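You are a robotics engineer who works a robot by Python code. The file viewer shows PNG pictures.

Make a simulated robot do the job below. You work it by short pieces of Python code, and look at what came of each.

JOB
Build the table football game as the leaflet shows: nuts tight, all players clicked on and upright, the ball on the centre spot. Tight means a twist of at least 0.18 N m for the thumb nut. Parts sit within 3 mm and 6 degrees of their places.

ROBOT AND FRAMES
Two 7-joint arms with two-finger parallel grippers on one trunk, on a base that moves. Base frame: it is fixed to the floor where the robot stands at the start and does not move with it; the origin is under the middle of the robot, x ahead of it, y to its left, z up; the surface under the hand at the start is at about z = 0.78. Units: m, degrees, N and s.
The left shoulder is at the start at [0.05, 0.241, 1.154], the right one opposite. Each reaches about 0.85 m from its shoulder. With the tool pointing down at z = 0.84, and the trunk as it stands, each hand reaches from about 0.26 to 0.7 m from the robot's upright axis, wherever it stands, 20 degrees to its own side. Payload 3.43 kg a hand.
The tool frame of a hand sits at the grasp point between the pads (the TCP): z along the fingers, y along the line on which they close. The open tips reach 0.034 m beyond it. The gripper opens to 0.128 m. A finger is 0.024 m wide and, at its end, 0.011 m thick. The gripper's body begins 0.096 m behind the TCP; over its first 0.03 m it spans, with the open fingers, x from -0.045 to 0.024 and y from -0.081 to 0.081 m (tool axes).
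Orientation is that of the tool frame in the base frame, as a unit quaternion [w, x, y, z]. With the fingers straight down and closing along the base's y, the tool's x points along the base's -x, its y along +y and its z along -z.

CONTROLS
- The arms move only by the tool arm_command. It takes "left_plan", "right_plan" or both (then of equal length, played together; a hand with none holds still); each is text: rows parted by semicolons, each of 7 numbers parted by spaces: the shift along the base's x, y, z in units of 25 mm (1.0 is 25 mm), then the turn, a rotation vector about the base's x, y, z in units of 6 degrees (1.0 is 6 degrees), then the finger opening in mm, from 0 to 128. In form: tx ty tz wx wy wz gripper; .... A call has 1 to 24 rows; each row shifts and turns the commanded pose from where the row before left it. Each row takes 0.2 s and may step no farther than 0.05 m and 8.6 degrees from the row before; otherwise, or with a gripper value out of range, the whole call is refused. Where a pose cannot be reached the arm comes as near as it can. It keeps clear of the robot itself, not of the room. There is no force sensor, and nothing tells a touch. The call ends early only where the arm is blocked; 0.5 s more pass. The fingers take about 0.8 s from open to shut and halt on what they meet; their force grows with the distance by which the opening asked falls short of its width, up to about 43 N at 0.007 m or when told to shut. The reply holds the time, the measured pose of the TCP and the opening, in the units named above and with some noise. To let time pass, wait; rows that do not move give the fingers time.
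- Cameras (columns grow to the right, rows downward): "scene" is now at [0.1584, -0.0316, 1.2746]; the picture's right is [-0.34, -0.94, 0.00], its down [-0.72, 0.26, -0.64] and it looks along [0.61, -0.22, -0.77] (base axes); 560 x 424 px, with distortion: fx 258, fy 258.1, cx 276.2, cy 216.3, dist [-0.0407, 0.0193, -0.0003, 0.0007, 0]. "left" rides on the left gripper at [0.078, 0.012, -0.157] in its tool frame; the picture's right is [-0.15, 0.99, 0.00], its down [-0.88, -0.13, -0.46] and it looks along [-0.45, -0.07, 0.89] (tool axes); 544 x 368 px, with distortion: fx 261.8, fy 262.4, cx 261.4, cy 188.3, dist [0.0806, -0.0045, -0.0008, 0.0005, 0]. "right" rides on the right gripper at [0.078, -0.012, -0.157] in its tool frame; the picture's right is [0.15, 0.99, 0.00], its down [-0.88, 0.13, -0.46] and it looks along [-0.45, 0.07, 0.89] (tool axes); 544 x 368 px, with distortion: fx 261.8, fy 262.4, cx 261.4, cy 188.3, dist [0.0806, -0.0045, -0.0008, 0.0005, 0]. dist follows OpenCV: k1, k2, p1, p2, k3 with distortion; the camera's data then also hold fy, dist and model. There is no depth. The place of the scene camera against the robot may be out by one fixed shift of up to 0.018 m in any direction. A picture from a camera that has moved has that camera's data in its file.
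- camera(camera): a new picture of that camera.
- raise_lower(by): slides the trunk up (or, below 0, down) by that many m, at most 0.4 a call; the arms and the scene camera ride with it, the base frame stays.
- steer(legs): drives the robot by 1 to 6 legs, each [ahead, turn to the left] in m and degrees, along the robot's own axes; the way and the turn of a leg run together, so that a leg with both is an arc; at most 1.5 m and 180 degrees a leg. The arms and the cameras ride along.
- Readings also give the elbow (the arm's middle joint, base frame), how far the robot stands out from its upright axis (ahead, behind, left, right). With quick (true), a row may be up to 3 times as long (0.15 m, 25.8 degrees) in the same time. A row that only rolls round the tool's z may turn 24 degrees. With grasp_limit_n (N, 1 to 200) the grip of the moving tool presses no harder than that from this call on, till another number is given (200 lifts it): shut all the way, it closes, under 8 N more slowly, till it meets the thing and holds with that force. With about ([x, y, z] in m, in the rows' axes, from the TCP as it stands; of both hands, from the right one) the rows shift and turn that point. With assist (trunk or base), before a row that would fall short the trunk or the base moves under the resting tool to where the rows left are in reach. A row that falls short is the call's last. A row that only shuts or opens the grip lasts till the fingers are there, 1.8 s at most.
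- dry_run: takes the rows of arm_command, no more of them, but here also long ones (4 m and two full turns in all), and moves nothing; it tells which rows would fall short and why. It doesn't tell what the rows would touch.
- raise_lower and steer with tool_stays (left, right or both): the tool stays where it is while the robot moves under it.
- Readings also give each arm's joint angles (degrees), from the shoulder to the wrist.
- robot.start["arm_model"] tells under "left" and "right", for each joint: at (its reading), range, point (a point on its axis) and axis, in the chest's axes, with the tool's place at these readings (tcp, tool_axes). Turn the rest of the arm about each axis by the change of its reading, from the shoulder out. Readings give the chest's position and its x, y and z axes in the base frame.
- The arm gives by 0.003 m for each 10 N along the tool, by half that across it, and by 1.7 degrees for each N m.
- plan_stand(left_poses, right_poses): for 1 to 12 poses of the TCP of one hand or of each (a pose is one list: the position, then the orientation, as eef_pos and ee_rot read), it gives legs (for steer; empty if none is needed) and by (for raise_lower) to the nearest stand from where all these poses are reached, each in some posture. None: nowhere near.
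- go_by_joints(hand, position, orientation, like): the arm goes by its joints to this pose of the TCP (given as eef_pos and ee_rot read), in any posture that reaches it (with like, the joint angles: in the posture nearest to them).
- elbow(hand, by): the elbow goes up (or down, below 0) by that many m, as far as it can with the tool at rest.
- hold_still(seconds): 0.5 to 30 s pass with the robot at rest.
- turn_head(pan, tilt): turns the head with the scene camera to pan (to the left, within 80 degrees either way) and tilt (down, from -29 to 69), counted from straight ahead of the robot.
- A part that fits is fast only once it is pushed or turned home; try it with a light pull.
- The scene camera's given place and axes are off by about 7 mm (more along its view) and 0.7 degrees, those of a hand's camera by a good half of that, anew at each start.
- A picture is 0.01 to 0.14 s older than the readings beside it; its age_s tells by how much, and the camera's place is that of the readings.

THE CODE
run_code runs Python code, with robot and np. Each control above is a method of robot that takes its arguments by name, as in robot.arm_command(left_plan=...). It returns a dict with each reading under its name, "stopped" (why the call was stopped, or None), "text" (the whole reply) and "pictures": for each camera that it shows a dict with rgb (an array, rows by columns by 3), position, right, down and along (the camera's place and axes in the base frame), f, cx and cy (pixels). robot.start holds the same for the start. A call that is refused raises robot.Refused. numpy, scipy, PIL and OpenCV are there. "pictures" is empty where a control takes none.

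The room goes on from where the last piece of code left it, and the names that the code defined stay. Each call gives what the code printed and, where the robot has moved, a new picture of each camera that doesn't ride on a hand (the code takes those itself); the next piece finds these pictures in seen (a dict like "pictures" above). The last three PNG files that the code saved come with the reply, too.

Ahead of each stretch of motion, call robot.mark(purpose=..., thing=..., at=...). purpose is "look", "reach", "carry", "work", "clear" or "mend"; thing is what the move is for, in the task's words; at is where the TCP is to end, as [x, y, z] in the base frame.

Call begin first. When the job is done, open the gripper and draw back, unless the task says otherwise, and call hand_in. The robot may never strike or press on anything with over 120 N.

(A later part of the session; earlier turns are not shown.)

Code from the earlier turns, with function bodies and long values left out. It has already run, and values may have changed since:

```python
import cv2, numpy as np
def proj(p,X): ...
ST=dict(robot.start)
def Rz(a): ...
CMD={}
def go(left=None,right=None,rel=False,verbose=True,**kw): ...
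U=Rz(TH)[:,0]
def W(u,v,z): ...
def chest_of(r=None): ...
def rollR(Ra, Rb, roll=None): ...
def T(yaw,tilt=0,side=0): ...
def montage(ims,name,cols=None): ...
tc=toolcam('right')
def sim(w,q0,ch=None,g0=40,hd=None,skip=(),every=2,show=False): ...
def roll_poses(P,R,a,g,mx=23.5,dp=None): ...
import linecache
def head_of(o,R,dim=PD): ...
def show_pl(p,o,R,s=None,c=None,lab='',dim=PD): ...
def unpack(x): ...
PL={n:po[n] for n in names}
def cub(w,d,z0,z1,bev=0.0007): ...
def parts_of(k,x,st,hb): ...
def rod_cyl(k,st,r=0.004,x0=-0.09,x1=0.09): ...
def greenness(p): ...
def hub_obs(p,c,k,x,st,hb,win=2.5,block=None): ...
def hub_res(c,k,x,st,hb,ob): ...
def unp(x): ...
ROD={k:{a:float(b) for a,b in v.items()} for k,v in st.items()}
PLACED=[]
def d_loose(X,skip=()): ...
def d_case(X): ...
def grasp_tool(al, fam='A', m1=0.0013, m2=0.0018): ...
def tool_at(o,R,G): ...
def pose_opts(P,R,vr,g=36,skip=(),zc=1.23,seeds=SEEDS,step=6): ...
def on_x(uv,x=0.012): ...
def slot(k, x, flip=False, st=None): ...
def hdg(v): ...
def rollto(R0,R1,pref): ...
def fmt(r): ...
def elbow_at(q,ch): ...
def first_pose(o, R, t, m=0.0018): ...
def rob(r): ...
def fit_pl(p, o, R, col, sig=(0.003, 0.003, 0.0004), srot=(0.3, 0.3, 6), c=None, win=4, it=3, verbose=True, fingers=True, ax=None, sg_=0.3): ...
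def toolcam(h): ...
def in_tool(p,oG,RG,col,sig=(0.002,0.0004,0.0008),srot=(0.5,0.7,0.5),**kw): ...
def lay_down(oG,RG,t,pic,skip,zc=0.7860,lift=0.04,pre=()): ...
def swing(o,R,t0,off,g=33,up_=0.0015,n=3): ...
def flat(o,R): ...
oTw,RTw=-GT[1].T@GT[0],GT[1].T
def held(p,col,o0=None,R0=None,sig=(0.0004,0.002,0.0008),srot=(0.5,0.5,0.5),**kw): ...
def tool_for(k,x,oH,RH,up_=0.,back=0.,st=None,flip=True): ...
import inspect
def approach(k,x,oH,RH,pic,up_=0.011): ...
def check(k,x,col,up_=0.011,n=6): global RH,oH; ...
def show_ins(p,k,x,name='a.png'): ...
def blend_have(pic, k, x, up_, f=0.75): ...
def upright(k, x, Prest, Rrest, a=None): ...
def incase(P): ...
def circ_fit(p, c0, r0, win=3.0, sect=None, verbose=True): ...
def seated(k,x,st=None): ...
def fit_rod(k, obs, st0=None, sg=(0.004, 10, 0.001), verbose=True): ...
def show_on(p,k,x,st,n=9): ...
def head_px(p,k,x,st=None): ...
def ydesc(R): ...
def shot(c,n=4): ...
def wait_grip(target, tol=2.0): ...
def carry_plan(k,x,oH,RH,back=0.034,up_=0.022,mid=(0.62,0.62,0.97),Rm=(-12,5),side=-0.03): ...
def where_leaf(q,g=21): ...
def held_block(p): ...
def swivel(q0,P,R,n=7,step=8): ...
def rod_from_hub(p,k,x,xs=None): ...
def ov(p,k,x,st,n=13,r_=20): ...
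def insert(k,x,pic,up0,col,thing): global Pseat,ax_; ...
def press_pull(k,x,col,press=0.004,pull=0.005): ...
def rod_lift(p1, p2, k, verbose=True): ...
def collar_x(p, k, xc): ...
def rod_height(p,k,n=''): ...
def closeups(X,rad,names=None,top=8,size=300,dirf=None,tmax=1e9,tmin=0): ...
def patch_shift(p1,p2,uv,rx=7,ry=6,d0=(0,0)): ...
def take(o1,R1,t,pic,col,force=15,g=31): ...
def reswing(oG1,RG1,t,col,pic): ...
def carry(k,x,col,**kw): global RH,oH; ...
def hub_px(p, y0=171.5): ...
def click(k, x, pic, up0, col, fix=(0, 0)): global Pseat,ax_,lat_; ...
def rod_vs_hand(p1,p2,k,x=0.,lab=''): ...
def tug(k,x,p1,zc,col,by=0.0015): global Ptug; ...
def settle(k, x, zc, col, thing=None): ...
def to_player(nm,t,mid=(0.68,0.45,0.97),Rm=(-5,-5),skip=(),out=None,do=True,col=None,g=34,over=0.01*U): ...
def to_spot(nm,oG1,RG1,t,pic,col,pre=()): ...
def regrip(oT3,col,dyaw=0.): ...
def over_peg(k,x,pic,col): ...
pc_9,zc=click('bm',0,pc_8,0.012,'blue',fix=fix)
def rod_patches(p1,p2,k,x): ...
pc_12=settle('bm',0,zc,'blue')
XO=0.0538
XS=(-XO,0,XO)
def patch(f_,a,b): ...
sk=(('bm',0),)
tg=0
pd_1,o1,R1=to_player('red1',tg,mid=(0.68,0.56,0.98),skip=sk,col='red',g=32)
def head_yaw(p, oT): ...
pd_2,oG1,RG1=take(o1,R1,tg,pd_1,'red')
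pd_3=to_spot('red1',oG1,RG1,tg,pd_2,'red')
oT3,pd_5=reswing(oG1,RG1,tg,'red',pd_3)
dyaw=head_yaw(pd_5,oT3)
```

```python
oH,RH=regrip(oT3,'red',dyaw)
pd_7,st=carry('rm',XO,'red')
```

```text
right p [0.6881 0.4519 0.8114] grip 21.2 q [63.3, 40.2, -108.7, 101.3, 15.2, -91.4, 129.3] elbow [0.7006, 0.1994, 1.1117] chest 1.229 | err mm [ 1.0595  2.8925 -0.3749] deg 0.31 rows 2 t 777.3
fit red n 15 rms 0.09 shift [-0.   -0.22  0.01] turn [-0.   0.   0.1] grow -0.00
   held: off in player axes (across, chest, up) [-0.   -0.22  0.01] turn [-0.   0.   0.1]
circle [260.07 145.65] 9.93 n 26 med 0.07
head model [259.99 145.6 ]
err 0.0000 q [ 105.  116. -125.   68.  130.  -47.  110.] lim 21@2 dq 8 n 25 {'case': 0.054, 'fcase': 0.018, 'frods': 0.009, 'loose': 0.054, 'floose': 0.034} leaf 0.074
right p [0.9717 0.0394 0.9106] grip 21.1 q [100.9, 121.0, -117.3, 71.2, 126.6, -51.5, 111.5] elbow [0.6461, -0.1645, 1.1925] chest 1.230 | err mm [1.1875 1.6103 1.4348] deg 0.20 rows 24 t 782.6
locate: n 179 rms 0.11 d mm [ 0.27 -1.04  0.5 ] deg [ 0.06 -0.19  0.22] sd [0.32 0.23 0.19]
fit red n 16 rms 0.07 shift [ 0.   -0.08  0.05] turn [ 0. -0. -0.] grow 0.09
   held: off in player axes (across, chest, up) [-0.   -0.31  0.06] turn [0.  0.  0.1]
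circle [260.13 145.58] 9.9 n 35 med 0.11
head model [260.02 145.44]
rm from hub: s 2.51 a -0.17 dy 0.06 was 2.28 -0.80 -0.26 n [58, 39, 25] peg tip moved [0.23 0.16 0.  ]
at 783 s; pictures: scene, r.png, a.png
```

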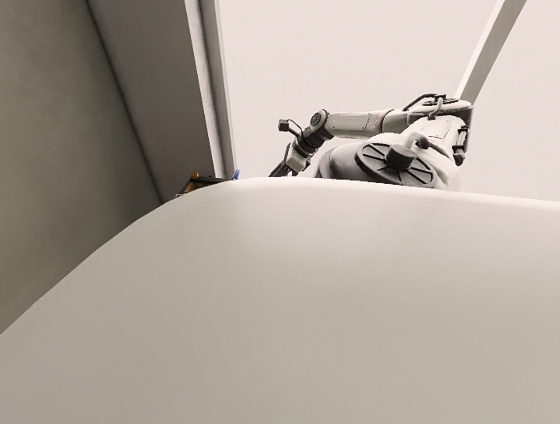

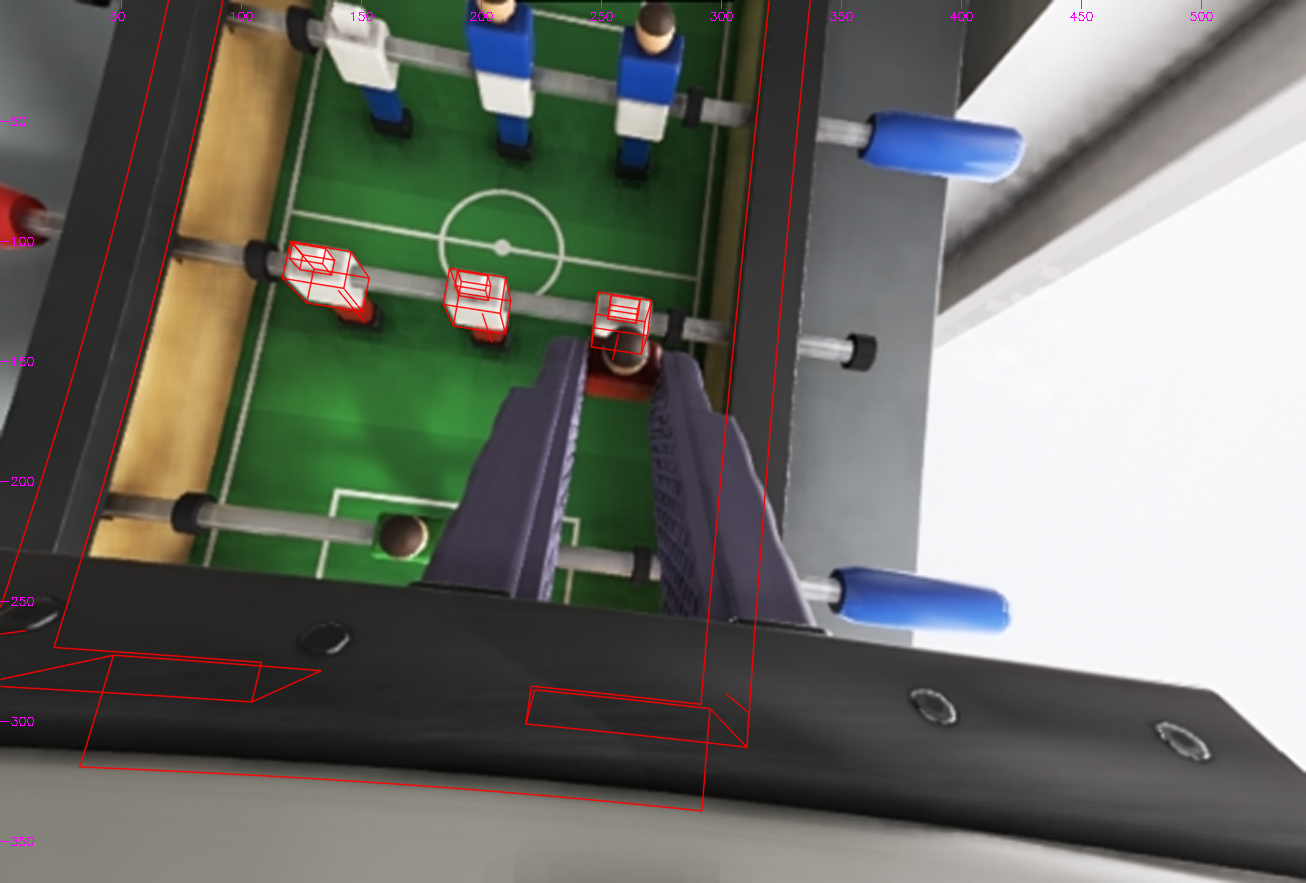

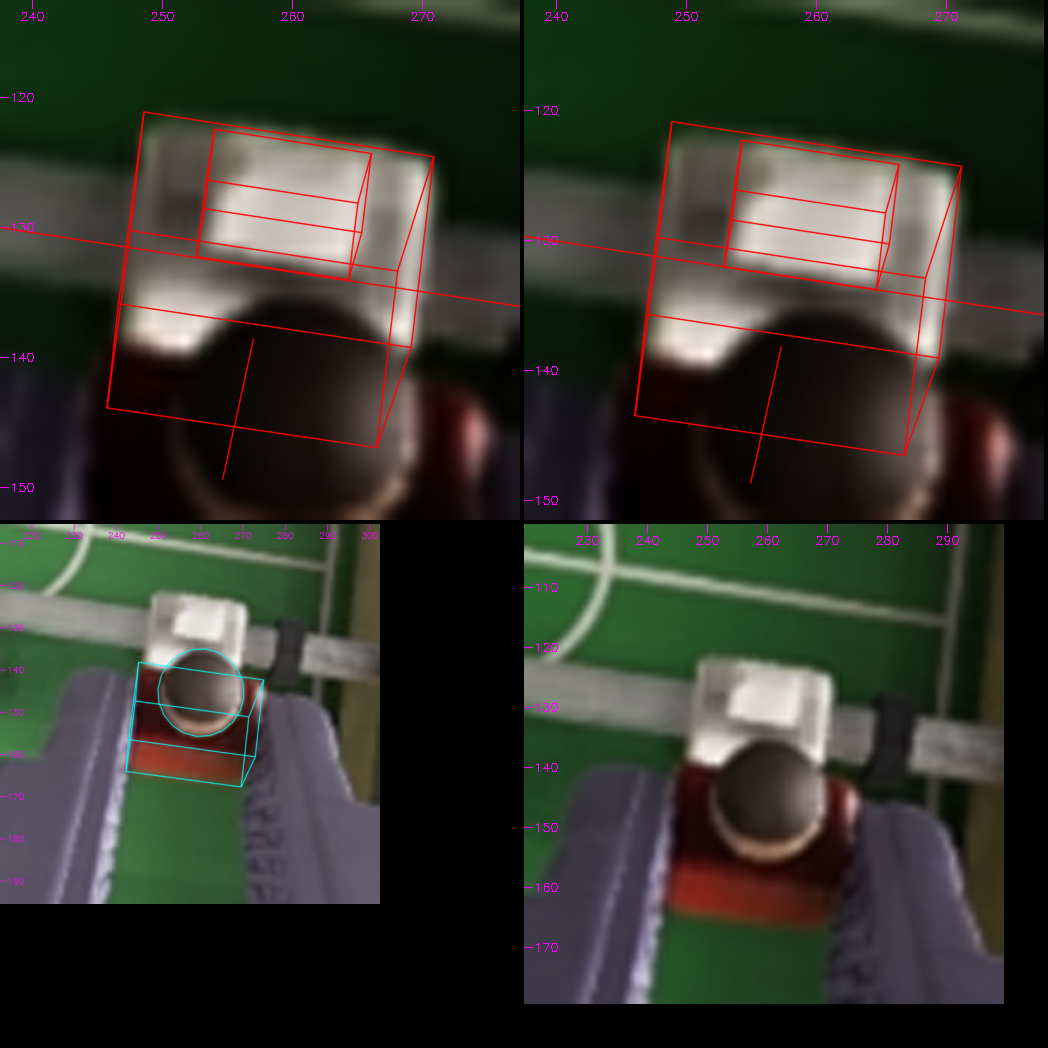

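```python
def put_on(k,x,pic,col):
    global zc
    p8,fix=over_peg(k,x,pic,col);print('fix',np.round(fix,2))
    if abs(fix[0])>0.6 or abs(fix[1])>0.35: print('model and hub edges disagree');return p8,None,None
    p9,zc=click(k,x,p8,0.012,col,fix=fix)
    if zc>0.0022: print('stands high');return p8,p9,None
    p10,res=tug(k,x,p9,zc,col,0.0019);return p8,p9,p10
ROD['rm']=dict(st,s=0.0027)
pd_8,pd_9,pd_10=put_on('rm',XO,pd_7,'red')
```

```text
right p [0.9826 0.0691 0.8987] grip 21.1 q [104.2, 116.9, -122.5, 69.4, 128.3, -48.1, 112.3] elbow [0.6601, -0.1505, 1.1901] chest 1.230 | err mm [0.5416 1.8132 0.8695] deg 0.39 rows 3 t 783.6
locate: n 171 rms 0.09 d mm [-0.92 -1.41 -0.55] deg [-0.07 -0.07  0.  ] sd [0.32 0.2  0.18]
fit red n 16 rms 0.08 shift [-0.   -0.15  0.02] turn [0.  0.  0.1] grow 0.02
   held: off in player axes (across, chest, up) [-0.   -0.45  0.08] turn [0.  0.  0.1]
have-want (case axes) mm [ 0.14  0.23 -1.35] deg [ 0.08 -0.05 -0.09]
error by model (0.20 0.27), by hub edges (0.50 0.53) [-12.36  10.27  -1.05   3.74]
fix [0.18 0.09]
right p [0.9845 0.0693 0.8884] grip 21.1 q [108.6, 117.0, -126.0, 67.6, 127.5, -48.5, 111.2] elbow [0.6604, -0.1467, 1.1808] chest 1.232 | err mm [2.5775 1.4897 2.9188] deg 0.38 rows 6 t 785.1
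locate: n 164 rms 0.09 d mm [ 0.17 -2.35 -1.43] deg [ 0.06 -0.05  0.16] sd [0.31 0.18 0.16]
fit red n 16 rms 0.12 shift [ 0.   -0.02  0.04] turn [ 0.  -0.  -0.1] grow 0.07
   held: off in player axes (across, chest, up) [ 0.   -0.47  0.12] turn [ 0.1 -0.   0. ]
have-want (case axes) mm [0.04 0.12 0.63] deg [ 0.26  0.12 -0.14]
stops at 0.74 mm [-11.04  11.59   0.27   2.54]
right p [0.9842 0.0687 0.8893] grip 21.1 q [107.6, 117.0, -125.1, 68.2, 127.0, -48.5, 112.1] elbow [0.6616, -0.1467, 1.183] chest 1.233 | err mm [ 2.5604  1.6203 -1.6262] deg 0.33 rows 2 t 785.7
locate: n 163 rms 0.09 d mm [-0.5  -1.96 -0.75] deg [ 0.08 -0.01  0.13] sd [0.31 0.18 0.17]
fit red n 16 rms 0.10 shift [0.   0.02 0.04] turn [ 0.  -0.  -0.2] grow 0.08
   held: off in player axes (across, chest, up) [ 0.   -0.45  0.15] turn [ 0.1 -0.  -0.1]
have-want (case axes) mm [0.27 0.1  1.68] deg [-0.21  0.2  -0.33]
 against the hand the rod sank 0.03 mm (n 5, worst 0.17 px), the case 0.85 mm
[-11.08  11.65   0.29   2.51]
at 786 s; pictures: scene, a.png
```

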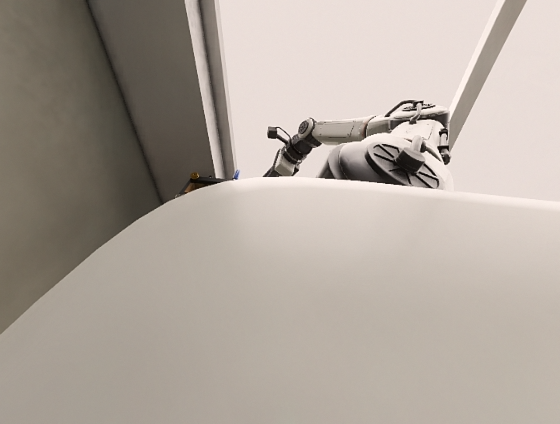

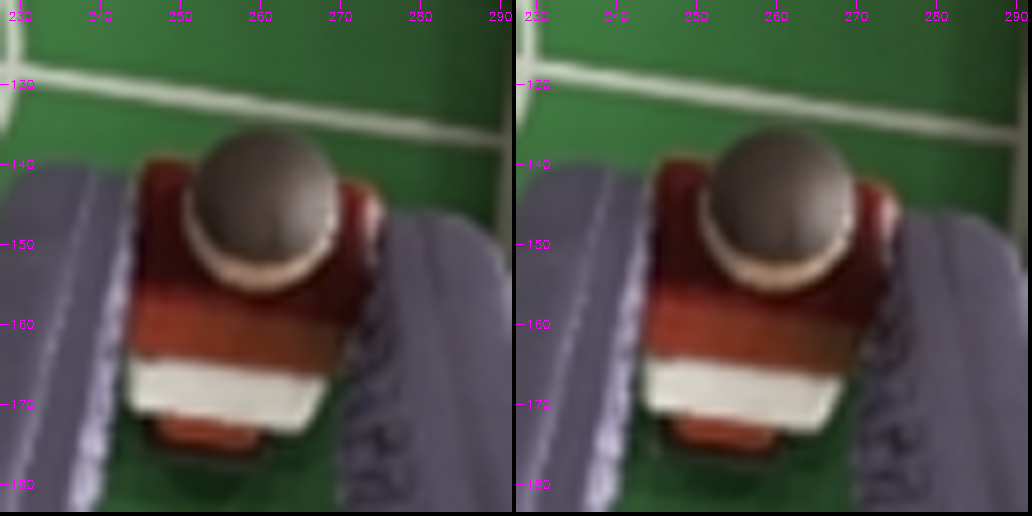

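```python
pd_12=settle('rm',XO,zc,'red');sk=(('rm',XO),)
for t in(0,-10):
    to_player('red2',t,mid=(0.68,0.56,0.98),Rm=(45,0),skip=sk,do=False,g=32,over=-0.01*U)
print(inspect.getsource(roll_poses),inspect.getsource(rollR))
```

```text
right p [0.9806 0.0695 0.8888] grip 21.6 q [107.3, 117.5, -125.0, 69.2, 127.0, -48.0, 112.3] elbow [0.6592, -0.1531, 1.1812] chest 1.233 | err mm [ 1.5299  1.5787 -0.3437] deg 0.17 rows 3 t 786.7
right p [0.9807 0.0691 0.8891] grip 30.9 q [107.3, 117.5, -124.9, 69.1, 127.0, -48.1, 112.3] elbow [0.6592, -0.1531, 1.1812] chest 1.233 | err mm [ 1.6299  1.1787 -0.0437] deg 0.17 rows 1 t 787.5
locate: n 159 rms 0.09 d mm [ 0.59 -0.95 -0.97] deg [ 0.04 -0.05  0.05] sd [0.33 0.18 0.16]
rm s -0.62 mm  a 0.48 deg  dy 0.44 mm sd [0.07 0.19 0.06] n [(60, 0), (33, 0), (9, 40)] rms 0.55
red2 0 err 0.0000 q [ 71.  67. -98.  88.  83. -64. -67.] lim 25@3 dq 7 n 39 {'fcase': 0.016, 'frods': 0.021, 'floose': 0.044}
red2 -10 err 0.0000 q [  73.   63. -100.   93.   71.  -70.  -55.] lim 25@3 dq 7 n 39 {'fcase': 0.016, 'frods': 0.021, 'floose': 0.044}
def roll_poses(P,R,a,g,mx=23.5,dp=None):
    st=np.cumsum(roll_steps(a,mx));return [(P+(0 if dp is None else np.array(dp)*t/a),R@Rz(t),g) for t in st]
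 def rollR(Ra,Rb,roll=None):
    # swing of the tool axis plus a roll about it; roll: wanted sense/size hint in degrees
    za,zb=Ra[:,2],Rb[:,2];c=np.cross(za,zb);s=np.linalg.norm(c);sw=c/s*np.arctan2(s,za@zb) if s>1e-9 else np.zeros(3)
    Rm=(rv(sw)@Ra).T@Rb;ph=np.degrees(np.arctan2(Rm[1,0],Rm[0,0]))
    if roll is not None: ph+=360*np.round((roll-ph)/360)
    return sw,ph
at 788 s; pictures: scene, a.png
```

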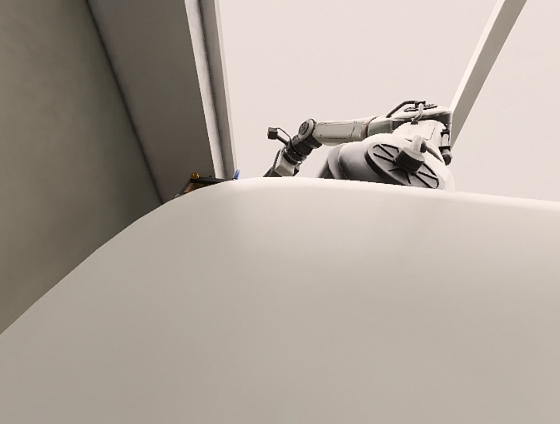

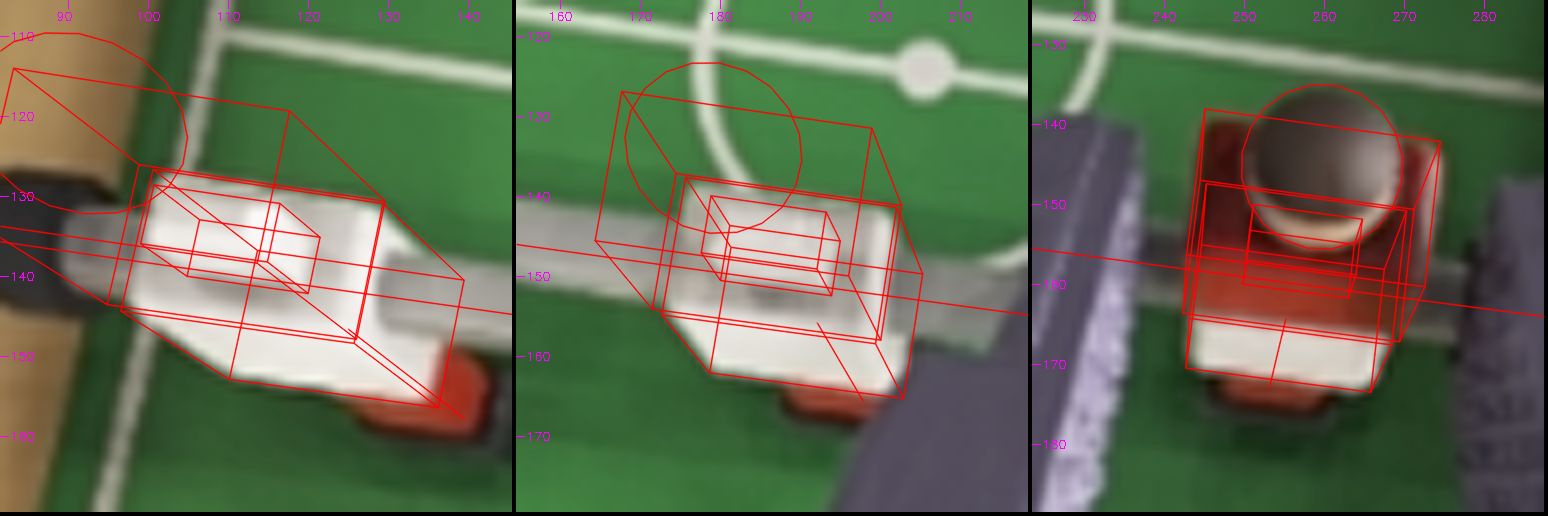

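```python
tg=0;pe_1,o1,R1=to_player('red2',tg,mid=(0.68,0.56,0.98),Rm=(45,0),skip=sk,col='red',g=32,over=-0.01*U)
```

```text
red2 0 err 0.0000 q [ 71.  67. -98.  88.  83. -64. -67.] lim 25@3 dq 7 n 39 {'fcase': 0.016, 'frods': 0.021, 'floose': 0.044}
right p [0.7689 0.3559 0.8469] grip 30.9 q [74.3, 68.5, -96.5, 90.9, 83.6, -69.2, -66.8] elbow [0.7538, 0.0784, 1.1924] chest 1.230 | err mm [0.62   0.3525 0.4776] deg 0.39 rows 39 t 796.1
fit red n 43 rms 0.13 shift [ 0.27 -2.23  0.01] turn [ 0.1 -0.  -0.3] grow 0.13
at 796 s; pictures: scene, a.png
```

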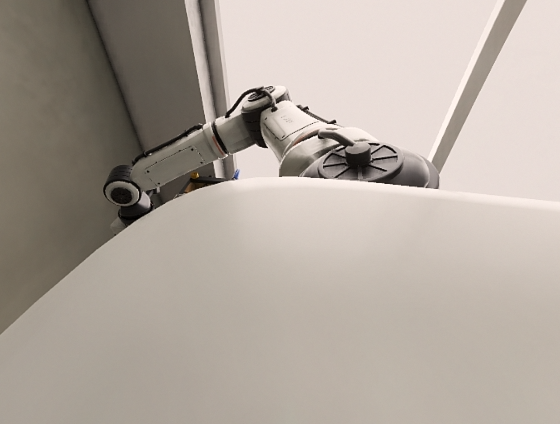

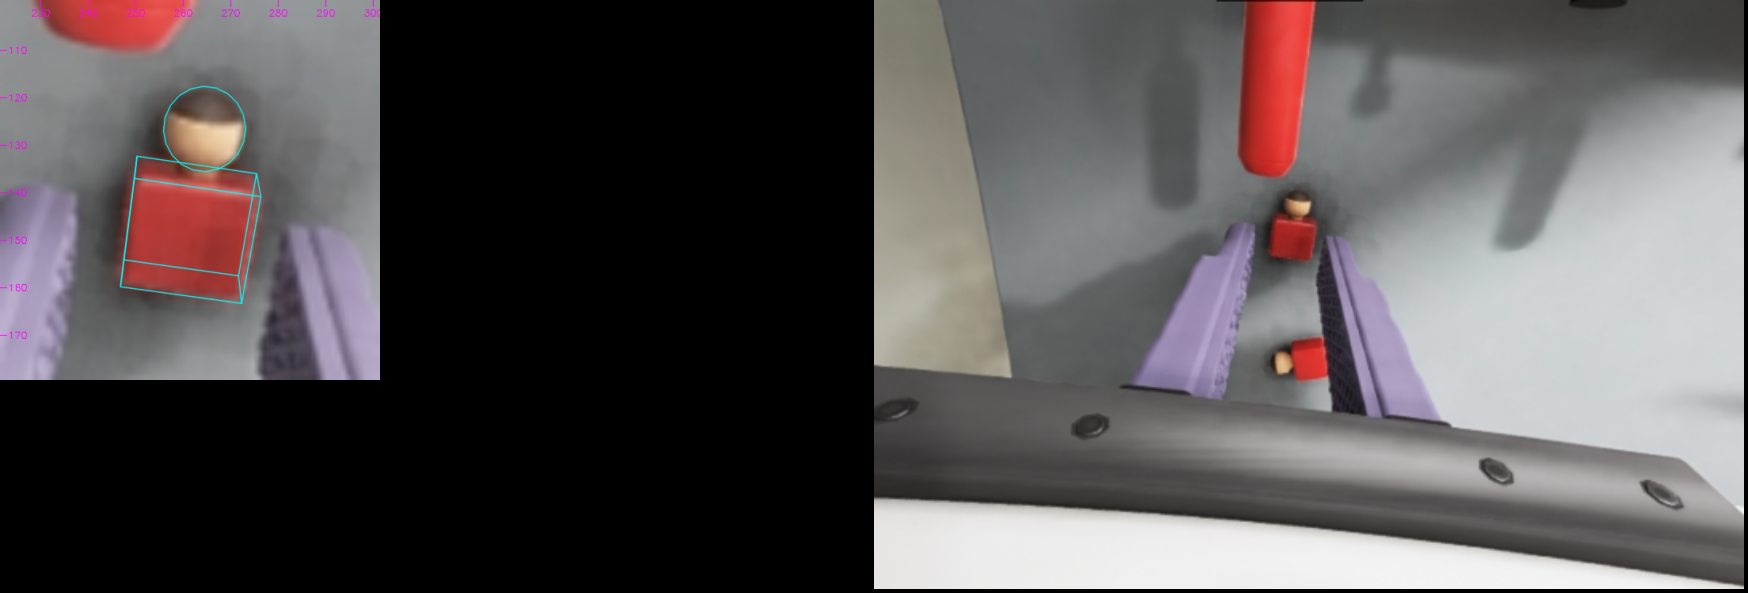

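```python
pe_2,oG1,RG1=take(o1,R1,tg,pe_1,'red')
pe_3=to_spot('red2',oG1,RG1,tg,pe_2,'red',pre=[dict(p=CMD['right'][0]+[0,0,0.038]-0.012*U)])
oT3,pe_5=reswing(oG1,RG1,tg,'red',pe_3);dyaw=head_yaw(pe_5,oT3)
```

```text
right p [0.7703 0.353  0.8156] grip 21.8 q [70.6, 67.0, -97.2, 88.2, 82.6, -64.9, -67.3] elbow [0.7519, 0.0814, 1.1811] chest 1.230 | err mm [2.8479 0.5742 0.6907] deg 0.31 rows 5 t 797.8
fit red n 21 rms 0.12 shift [-1.49 -0.   -0.21] turn [ 0.  0. -0.] grow 0.18
in tool [-1.5  0.  28.8] at [0.5691 0.6272 0.7852]
err 0.0000 q [ 70.  49. -92.  77.  80. -71.  76.] lim 40@6 dq 8 n 22 {'frods': 0.03, 'floose': 0.032}
right p [0.7111 0.4578 0.815 ] grip 21.7 q [69.5, 48.2, -91.3, 76.2, 80.5, -70.8, 74.8] elbow [0.7271, 0.1779, 1.1545] chest 1.230 | err mm [ 1.434   0.0532 -0.316 ] deg 0.24 rows 22 t 802.5
laid at [0.4753 0.7033 0.7848]
right p [0.7111 0.4577 0.8149] grip 32.6 q [69.5, 48.2, -91.4, 76.3, 80.5, -70.7, 74.8] elbow [0.7271, 0.1779, 1.1545] chest 1.230 | err mm [ 1.434  -0.0468 -0.416 ] deg 0.24 rows 1 t 803.3
fit red n 52 rms 0.21 shift [ 0.02 -0.05  0.04] turn [ 0. -0.  0.] grow 0.22
err 0.0000 q [  64.   40. -110.  102.   15.  -92.  130.] lim 23@6 dq 10 n 8 {'floose': 0.031}
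right p [0.688  0.4492 0.8136] grip 32.6 q [64.5, 39.8, -110.4, 101.6, 15.7, -91.5, 130.3] elbow [0.7042, 0.2047, 1.114] chest 1.227 | err mm [1.491  0.9186 0.6604] deg 0.19 rows 8 t 805.3
fit red n 35 rms 0.15 shift [0.23 0.43 2.39] turn [-0.  -0.   0.6] grow -0.11
player axes err [ 0.65 -1.25 -0.43] [-0.3  0.7  0. ] z 0.7848 0.7872
head [259.52 144.47] model [259.17 144.25] yaw 0.01
at 805 s; pictures: scene, a.png
```

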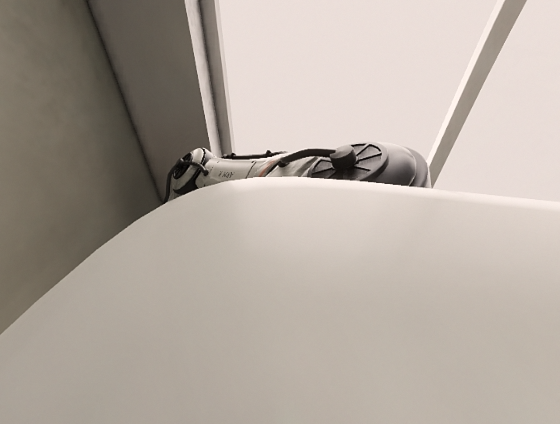

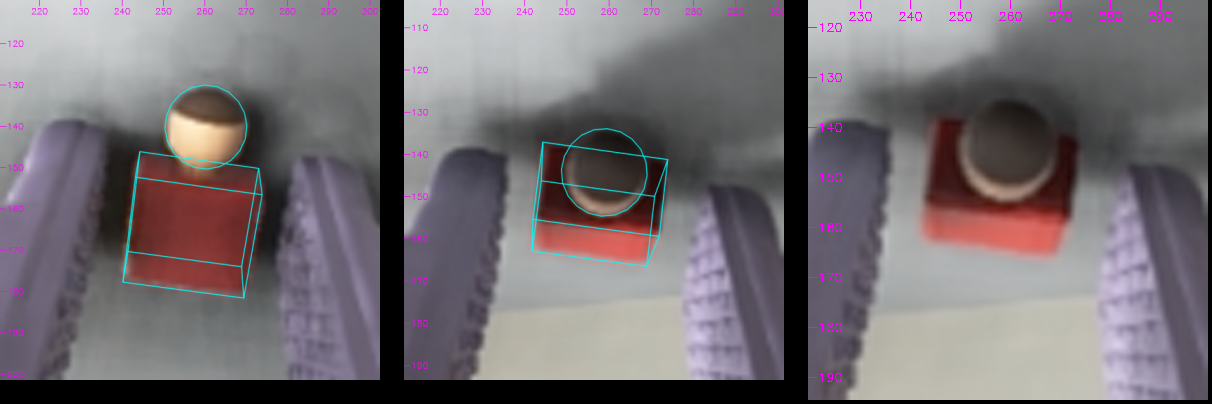

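```python
oH,RH=regrip(oT3,'red',dyaw)
pe_7,st=carry('rm',0,'red');ch,hd=chest_of();print(where_leaf(np.array(ST['right_joint angles'])))
```

```text
right p [0.6888 0.4503 0.8129] grip 21.1 q [64.4, 40.1, -110.2, 101.6, 15.7, -90.9, 130.4] elbow [0.7019, 0.202, 1.1148] chest 1.227 | err mm [1.7385 2.3978 1.025 ] deg 0.38 rows 2 t 806.2
fit red n 15 rms 0.09 shift [-0.   -0.15  0.01] turn [-0.   0.   0.1] grow -0.00
   held: off in player axes (across, chest, up) [-0.   -0.15  0.01] turn [-0.   0.   0.1]
circle [260.11 145.97] 9.92 n 28 med 0.08
head model [259.98 145.7 ]
err 0.0000 q [ 102.  124. -121.   86.  118.  -42.  123.] lim 13@2 dq 8 n 25 {'leaf': 0.06, 'case': 0.056, 'fcase': 0.055, 'frods': 0.009, 'loose': 0.053, 'floose': 0.022} leaf 0.060
right p [0.9188 0.0595 0.9071] grip 21.0 q [99.4, 130.2, -115.3, 88.9, 117.9, -46.0, 121.3] elbow [0.6039, -0.1954, 1.186] chest 1.227 | err mm [ 1.4111  1.8659 -0.7488] deg 0.28 rows 24 t 811.5
locate: n 182 rms 0.10 d mm [-0.57 -2.01 -0.01] deg [ 0.11 -0.08  0.13] sd [0.39 0.22 0.11]
fit red n 16 rms 0.11 shift [-0.   -0.02 -0.08] turn [-0.1  0.  -0. ] grow -0.17
   held: off in player axes (across, chest, up) [-0.   -0.17 -0.07] turn [-0.1  0.   0.1]
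circle [260.08 145.93] 9.88 n 35 med 0.09
head model [259.97 145.74]
rm from hub: s -0.53 a 0.81 dy 0.40 was -0.62 0.48 0.44 n [39, 25] peg tip moved [ 0.09 -0.13 -0.  ]
upper 0.084 fore 0.062 wrist 0.150 body 0.117 elbow [0.632 0.058 1.188]
at 811 s; pictures: scene, r.png, a.png
```

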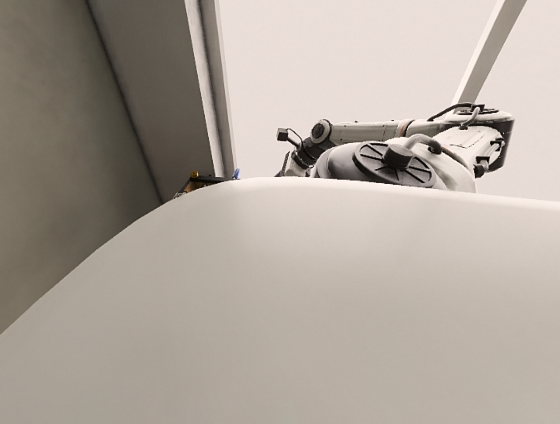

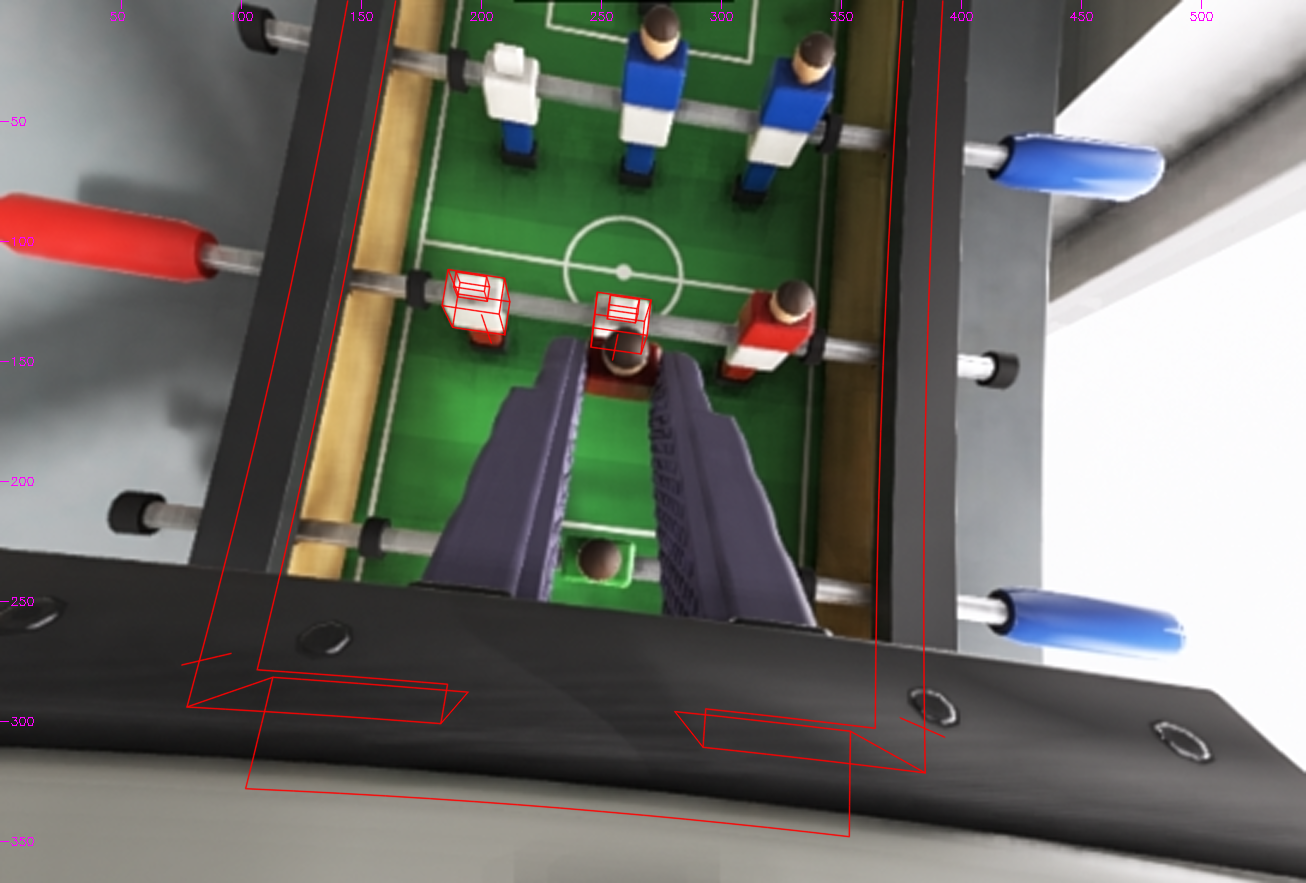

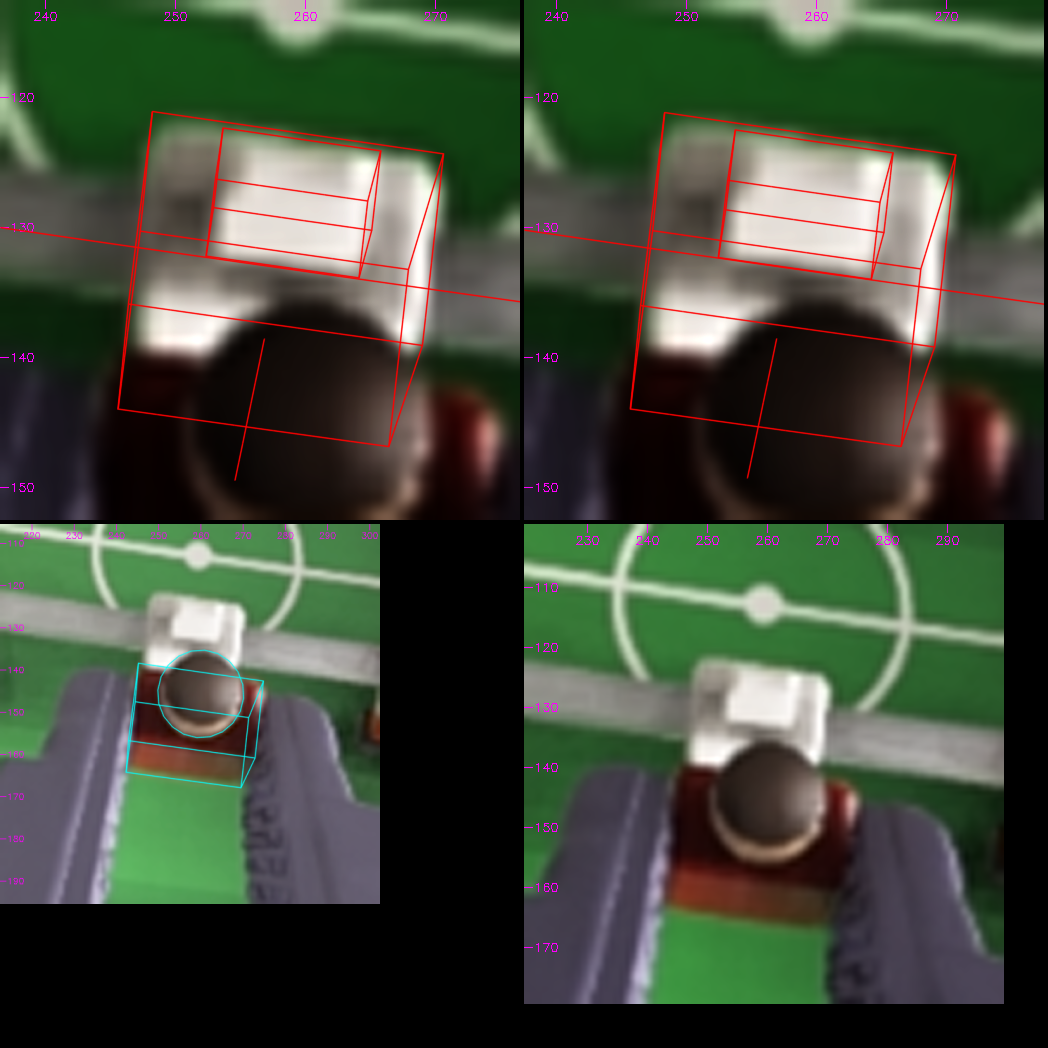

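```python
ROD['rm']=dict(st,s=-0.0004)
pe_8,pe_9,pe_10=put_on('rm',0,pe_7,'red')
```

```text
right p [0.9291 0.0887 0.8996] grip 21.0 q [101.0, 125.5, -118.5, 87.4, 117.9, -42.7, 123.4] elbow [0.623, -0.1778, 1.1866] chest 1.227 | err mm [0.308  1.3154 1.2422] deg 0.43 rows 3 t 812.6
locate: n 183 rms 0.09 d mm [-0.23 -2.44 -1.08] deg [ 0.09 -0.09  0.09] sd [0.33 0.19 0.1 ]
fit red n 16 rms 0.08 shift [-0.   -0.07 -0.06] turn [-0.1 -0.  -0. ] grow -0.14
   held: off in player axes (across, chest, up) [-0.   -0.24 -0.13] turn [-0.1  0.   0.1]
have-want (case axes) mm [-0.08  0.19  0.51] deg [ 0.24 -0.13 -0.13]
error by model (0.04 0.31), by hub edges (0.35 0.68) [-12.06  10.03  -1.01   4.66]
fix [0.19 0.13]
right p [0.9306 0.088  0.8883] grip 21.0 q [102.7, 124.8, -121.2, 85.8, 118.8, -42.1, 121.7] elbow [0.6278, -0.1762, 1.1797] chest 1.227 | err mm [ 1.6657 -0.051   4.1356] deg 0.46 rows 6 t 814.0
locate: n 179 rms 0.09 d mm [ 0.89 -1.15 -0.73] deg [ 0.02 -0.1   0.06] sd [0.33 0.18 0.09]
fit red n 16 rms 0.14 shift [0.   0.01 0.  ] turn [ 0.  -0.  -0.2] grow 0.01
   held: off in player axes (across, chest, up) [-0.   -0.24 -0.13] turn [-0.1 -0.  -0.1]
have-want (case axes) mm [-0.1  -0.14  0.63] deg [ 0.06 -0.01 -0.  ]
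stops at 0.66 mm [-11.07  11.66   0.3    2.62]
right p [0.9307 0.088  0.8888] grip 21.0 q [102.0, 124.8, -120.6, 86.2, 118.5, -42.3, 122.2] elbow [0.6301, -0.1781, 1.184] chest 1.226 | err mm [ 2.082   0.7658 -0.7096] deg 0.22 rows 2 t 814.7
locate: n 176 rms 0.09 d mm [-1.51 -2.03 -0.62] deg [ 0.13 -0.08  0.18] sd [0.34 0.18 0.09]
fit red n 16 rms 0.12 shift [ 0.   -0.06 -0.  ] turn [-0.  -0.  -0.2] grow -0.02
   held: off in player axes (across, chest, up) [ 0.   -0.3  -0.14] turn [-0.1 -0.1 -0.2]
have-want (case axes) mm [-0.02  0.03  1.04] deg [-0.23  0.09 -0.14]
 against the hand the rod sank 0.13 mm (n 7, worst 0.27 px), the case 0.30 mm
[-11.14  11.68   0.27   2.5 ]
at 815 s; pictures: scene, a.png
```

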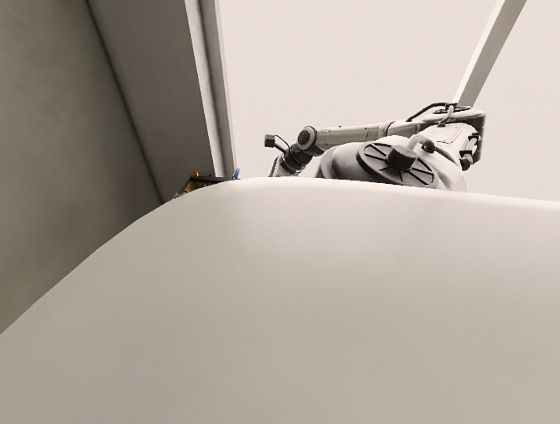

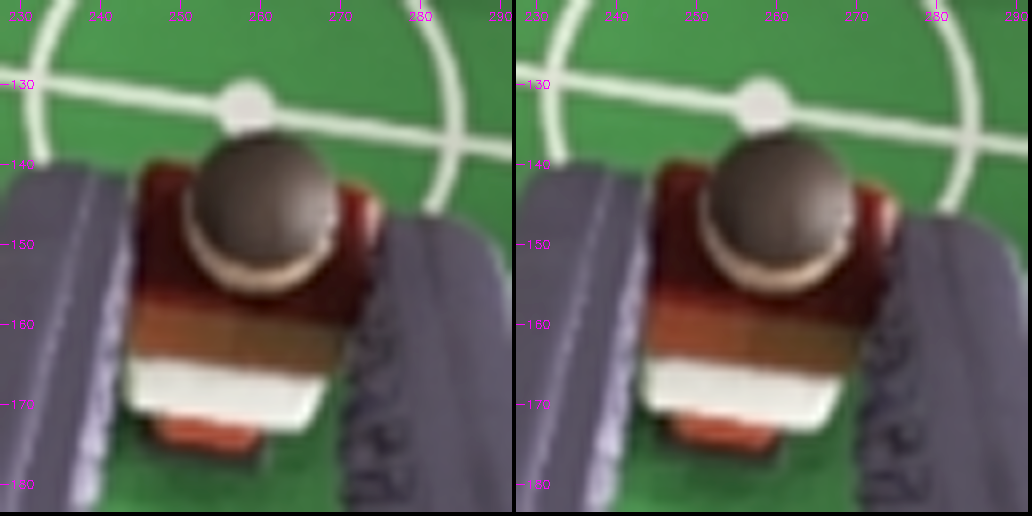

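```python
pe_11,res=tug('rm',0,pe_9,zc,'red',0.0027)
```

```text
right p [0.93   0.0897 0.8899] grip 21.0 q [101.9, 124.8, -120.5, 86.2, 118.5, -42.3, 122.2] elbow [0.6317, -0.1746, 1.1836] chest 1.226 | err mm [ 1.3861  2.4764 -0.4095] deg 0.22 rows 2 t 815.2
locate: n 175 rms 0.09 d mm [-1.41 -2.03 -0.58] deg [ 0.13 -0.05  0.18] sd [0.34 0.18 0.09]
fit red n 16 rms 0.10 shift [ 0.    0.04 -0.01] turn [-0.  -0.  -0.1] grow -0.01
   held: off in player axes (across, chest, up) [ 0.   -0.25 -0.14] turn [-0.1 -0.1 -0.4]
have-want (case axes) mm [ 0.11 -0.12  1.55] deg [-0.24  0.15 -0.27]
 against the hand the rod sank 0.14 mm (n 7, worst 0.09 px), the case 0.81 mm
[-11.15  11.67   0.26   2.49]
at 815 s; pictures: scene, a.png
```

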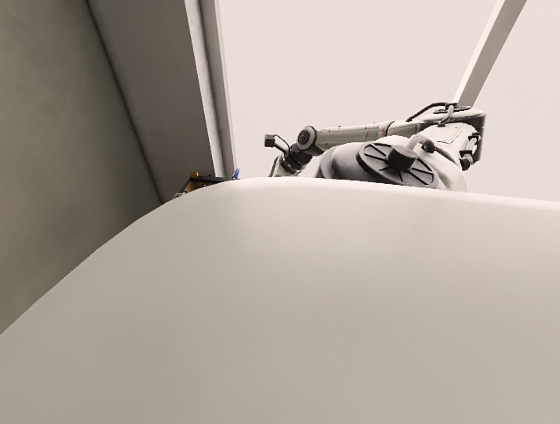

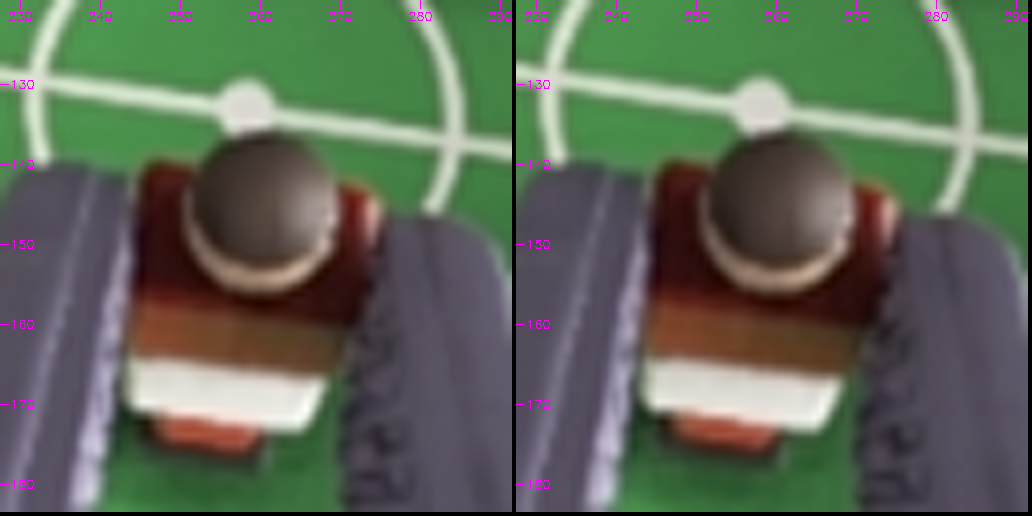

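```python
pe_12=settle('rm',0,zc+0.0009,'red');sk=(('rm',0),('rm',XO))
o,R=PL['red3'];Pn,Rn=CMD['right'];out=[dict(p=Pn+[0,0,0.02],v=0.025),dict(p=Pn+[0,0,0.065]-0.015*U,R=T(-78,-22))]
for t in(0,-15,15,-25):
    P0,Rg0=first_pose(o,R,t)
    w=out+[dict(p=W(0.68,0.55,0.98),R=T(45,0),g=32),dict(p=W(0.56,0.60,0.95),R=T(170,0)),dict(p=P0+[0,0,0.085],R=Rg0),dict(p=P0+[0,0,0.03],v=0.03)]
    r=sim(w+[dict(p=P0)],ST['right_joint angles'],g0=32,skip=('red3',)+sk,every=2);print(t,fmt(r))
```

```text
right p [0.9301 0.089  0.8891] grip 21.8 q [101.4, 124.2, -120.3, 86.0, 118.3, -42.4, 123.0] elbow [0.632, -0.1749, 1.184] chest 1.226 | err mm [ 0.8724  1.2995 -0.0012] deg 0.30 rows 3 t 816.2
right p [0.9302 0.0895 0.8895] grip 29.8 q [101.2, 124.1, -120.2, 86.0, 118.2, -42.4, 123.2] elbow [0.6298, -0.176, 1.1856] chest 1.226 | err mm [0.9724 1.7995 0.3988] deg 0.32 rows 1 t 817.4
locate: n 170 rms 0.09 d mm [ 0.62 -0.58 -0.34] deg [ 0.07 -0.11 -0.03] sd [0.35 0.18 0.1 ]
rm s 0.26 mm  a -0.71 deg  dy 0.60 mm sd [0.06 0.21 0.1 ] n [(34, 0), (10, 40), (0, 19)] rms 0.72
0 err 0.0000 q [  69.   65.  -96.  101.   76.  -68. -158.] lim 14@7 dq 7 n 52 {'frods': 0.019, 'floose': 0.043}
-15 err 0.0000 q [  66.   76.  -98.  112.   63.  -50. -151.] lim 18@7 dq 7 n 52 {'frods': 0.019, 'floose': 0.043}
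15 err 0.0000 q [  71.   53.  -95.   85.   84.  -83. -163.] lim 8@7 dq 7 n 52 {'frods': 0.019, 'floose': 0.043}
-25 err 0.0000 q [  63.   81. -101.  117.   50.  -38. -143.] lim 19@4 dq 7 n 52 {'frods': 0.02, 'floose': 0.043}
at 817 s; pictures: scene, a.png
```

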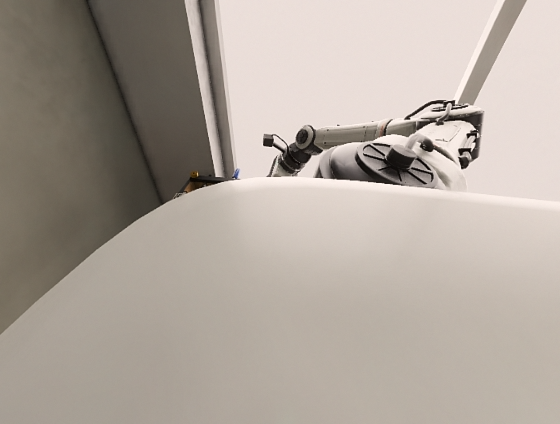

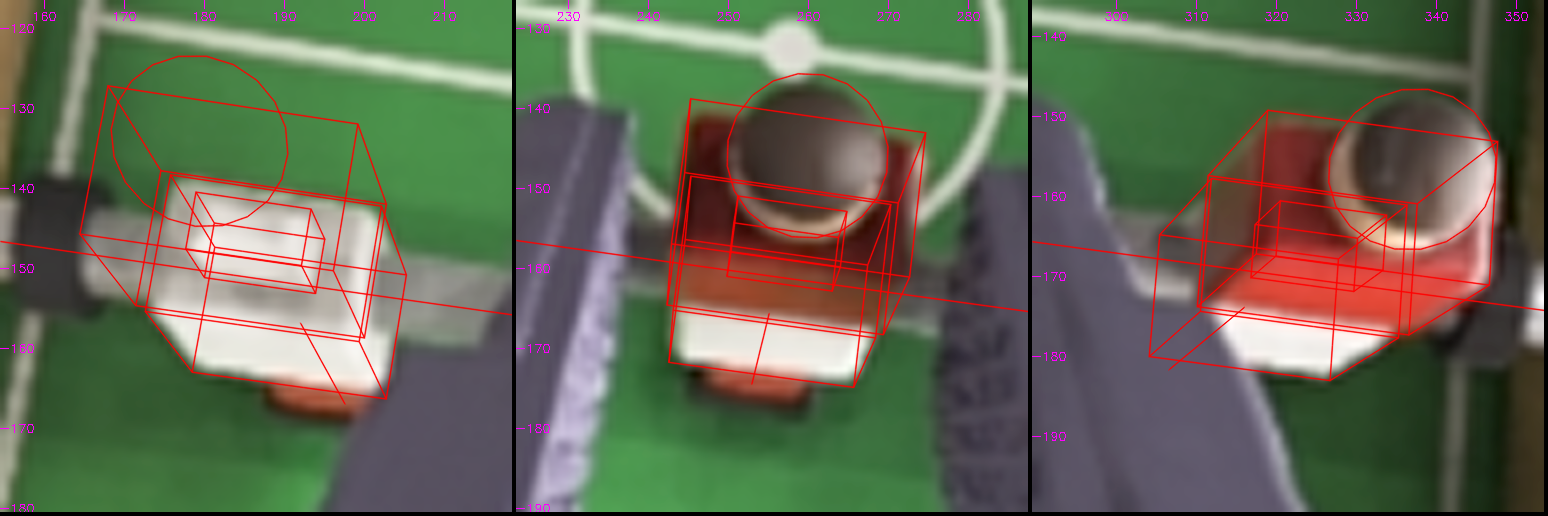

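```python
tg=0;P0,Rg0=first_pose(o,R,tg)
w=out+[dict(p=W(0.68,0.54,0.975),R=T(45,0),g=32),dict(p=W(0.57,0.59,0.945),R=T(170,0)),dict(p=P0+[0,0,0.06],R=Rg0),dict(p=P0+[0,0,0.03],v=0.03)]
r=sim(w+[dict(p=P0)],ST['right_joint angles'],g0=32,skip=('red3',)+sk,every=1);print(fmt(r));assert r['err']<0.001
robot.mark(purpose='reach',thing='red player',at=[float(v) for v in P0]);go(right=w,rel=True)
pf_1=shot('right',5);o1,R1=fit_pl(pf_1,o,R,'red');o1,R1=flat(o1,R1);montage([show_pl(pf_1,o1,R1),cv2.resize(pf_1['rgb'],None,fx=1.6,fy=1.6)],'a.png')
```

```text
err 0.0000 q [  70.   65.  -96.  101.   76.  -67. -158.] lim 14@7 dq 7 n 51 {'frods': 0.019, 'floose': 0.043}
right p [0.6928 0.3672 0.8452] grip 30.9 q [72.4, 65.9, -95.6, 102.5, 77.9, -70.6, -158.0] elbow [0.7519, 0.0923, 1.184] chest 1.231 | err mm [ 0.8858  3.5461 -0.7503] deg 0.33 rows 51 t 828.8
fit red n 42 rms 0.33 shift [-1.02 -1.28  0.  ] turn [-0.  -0.  -0.1] grow -0.04
at 829 s; pictures: scene, a.png
```

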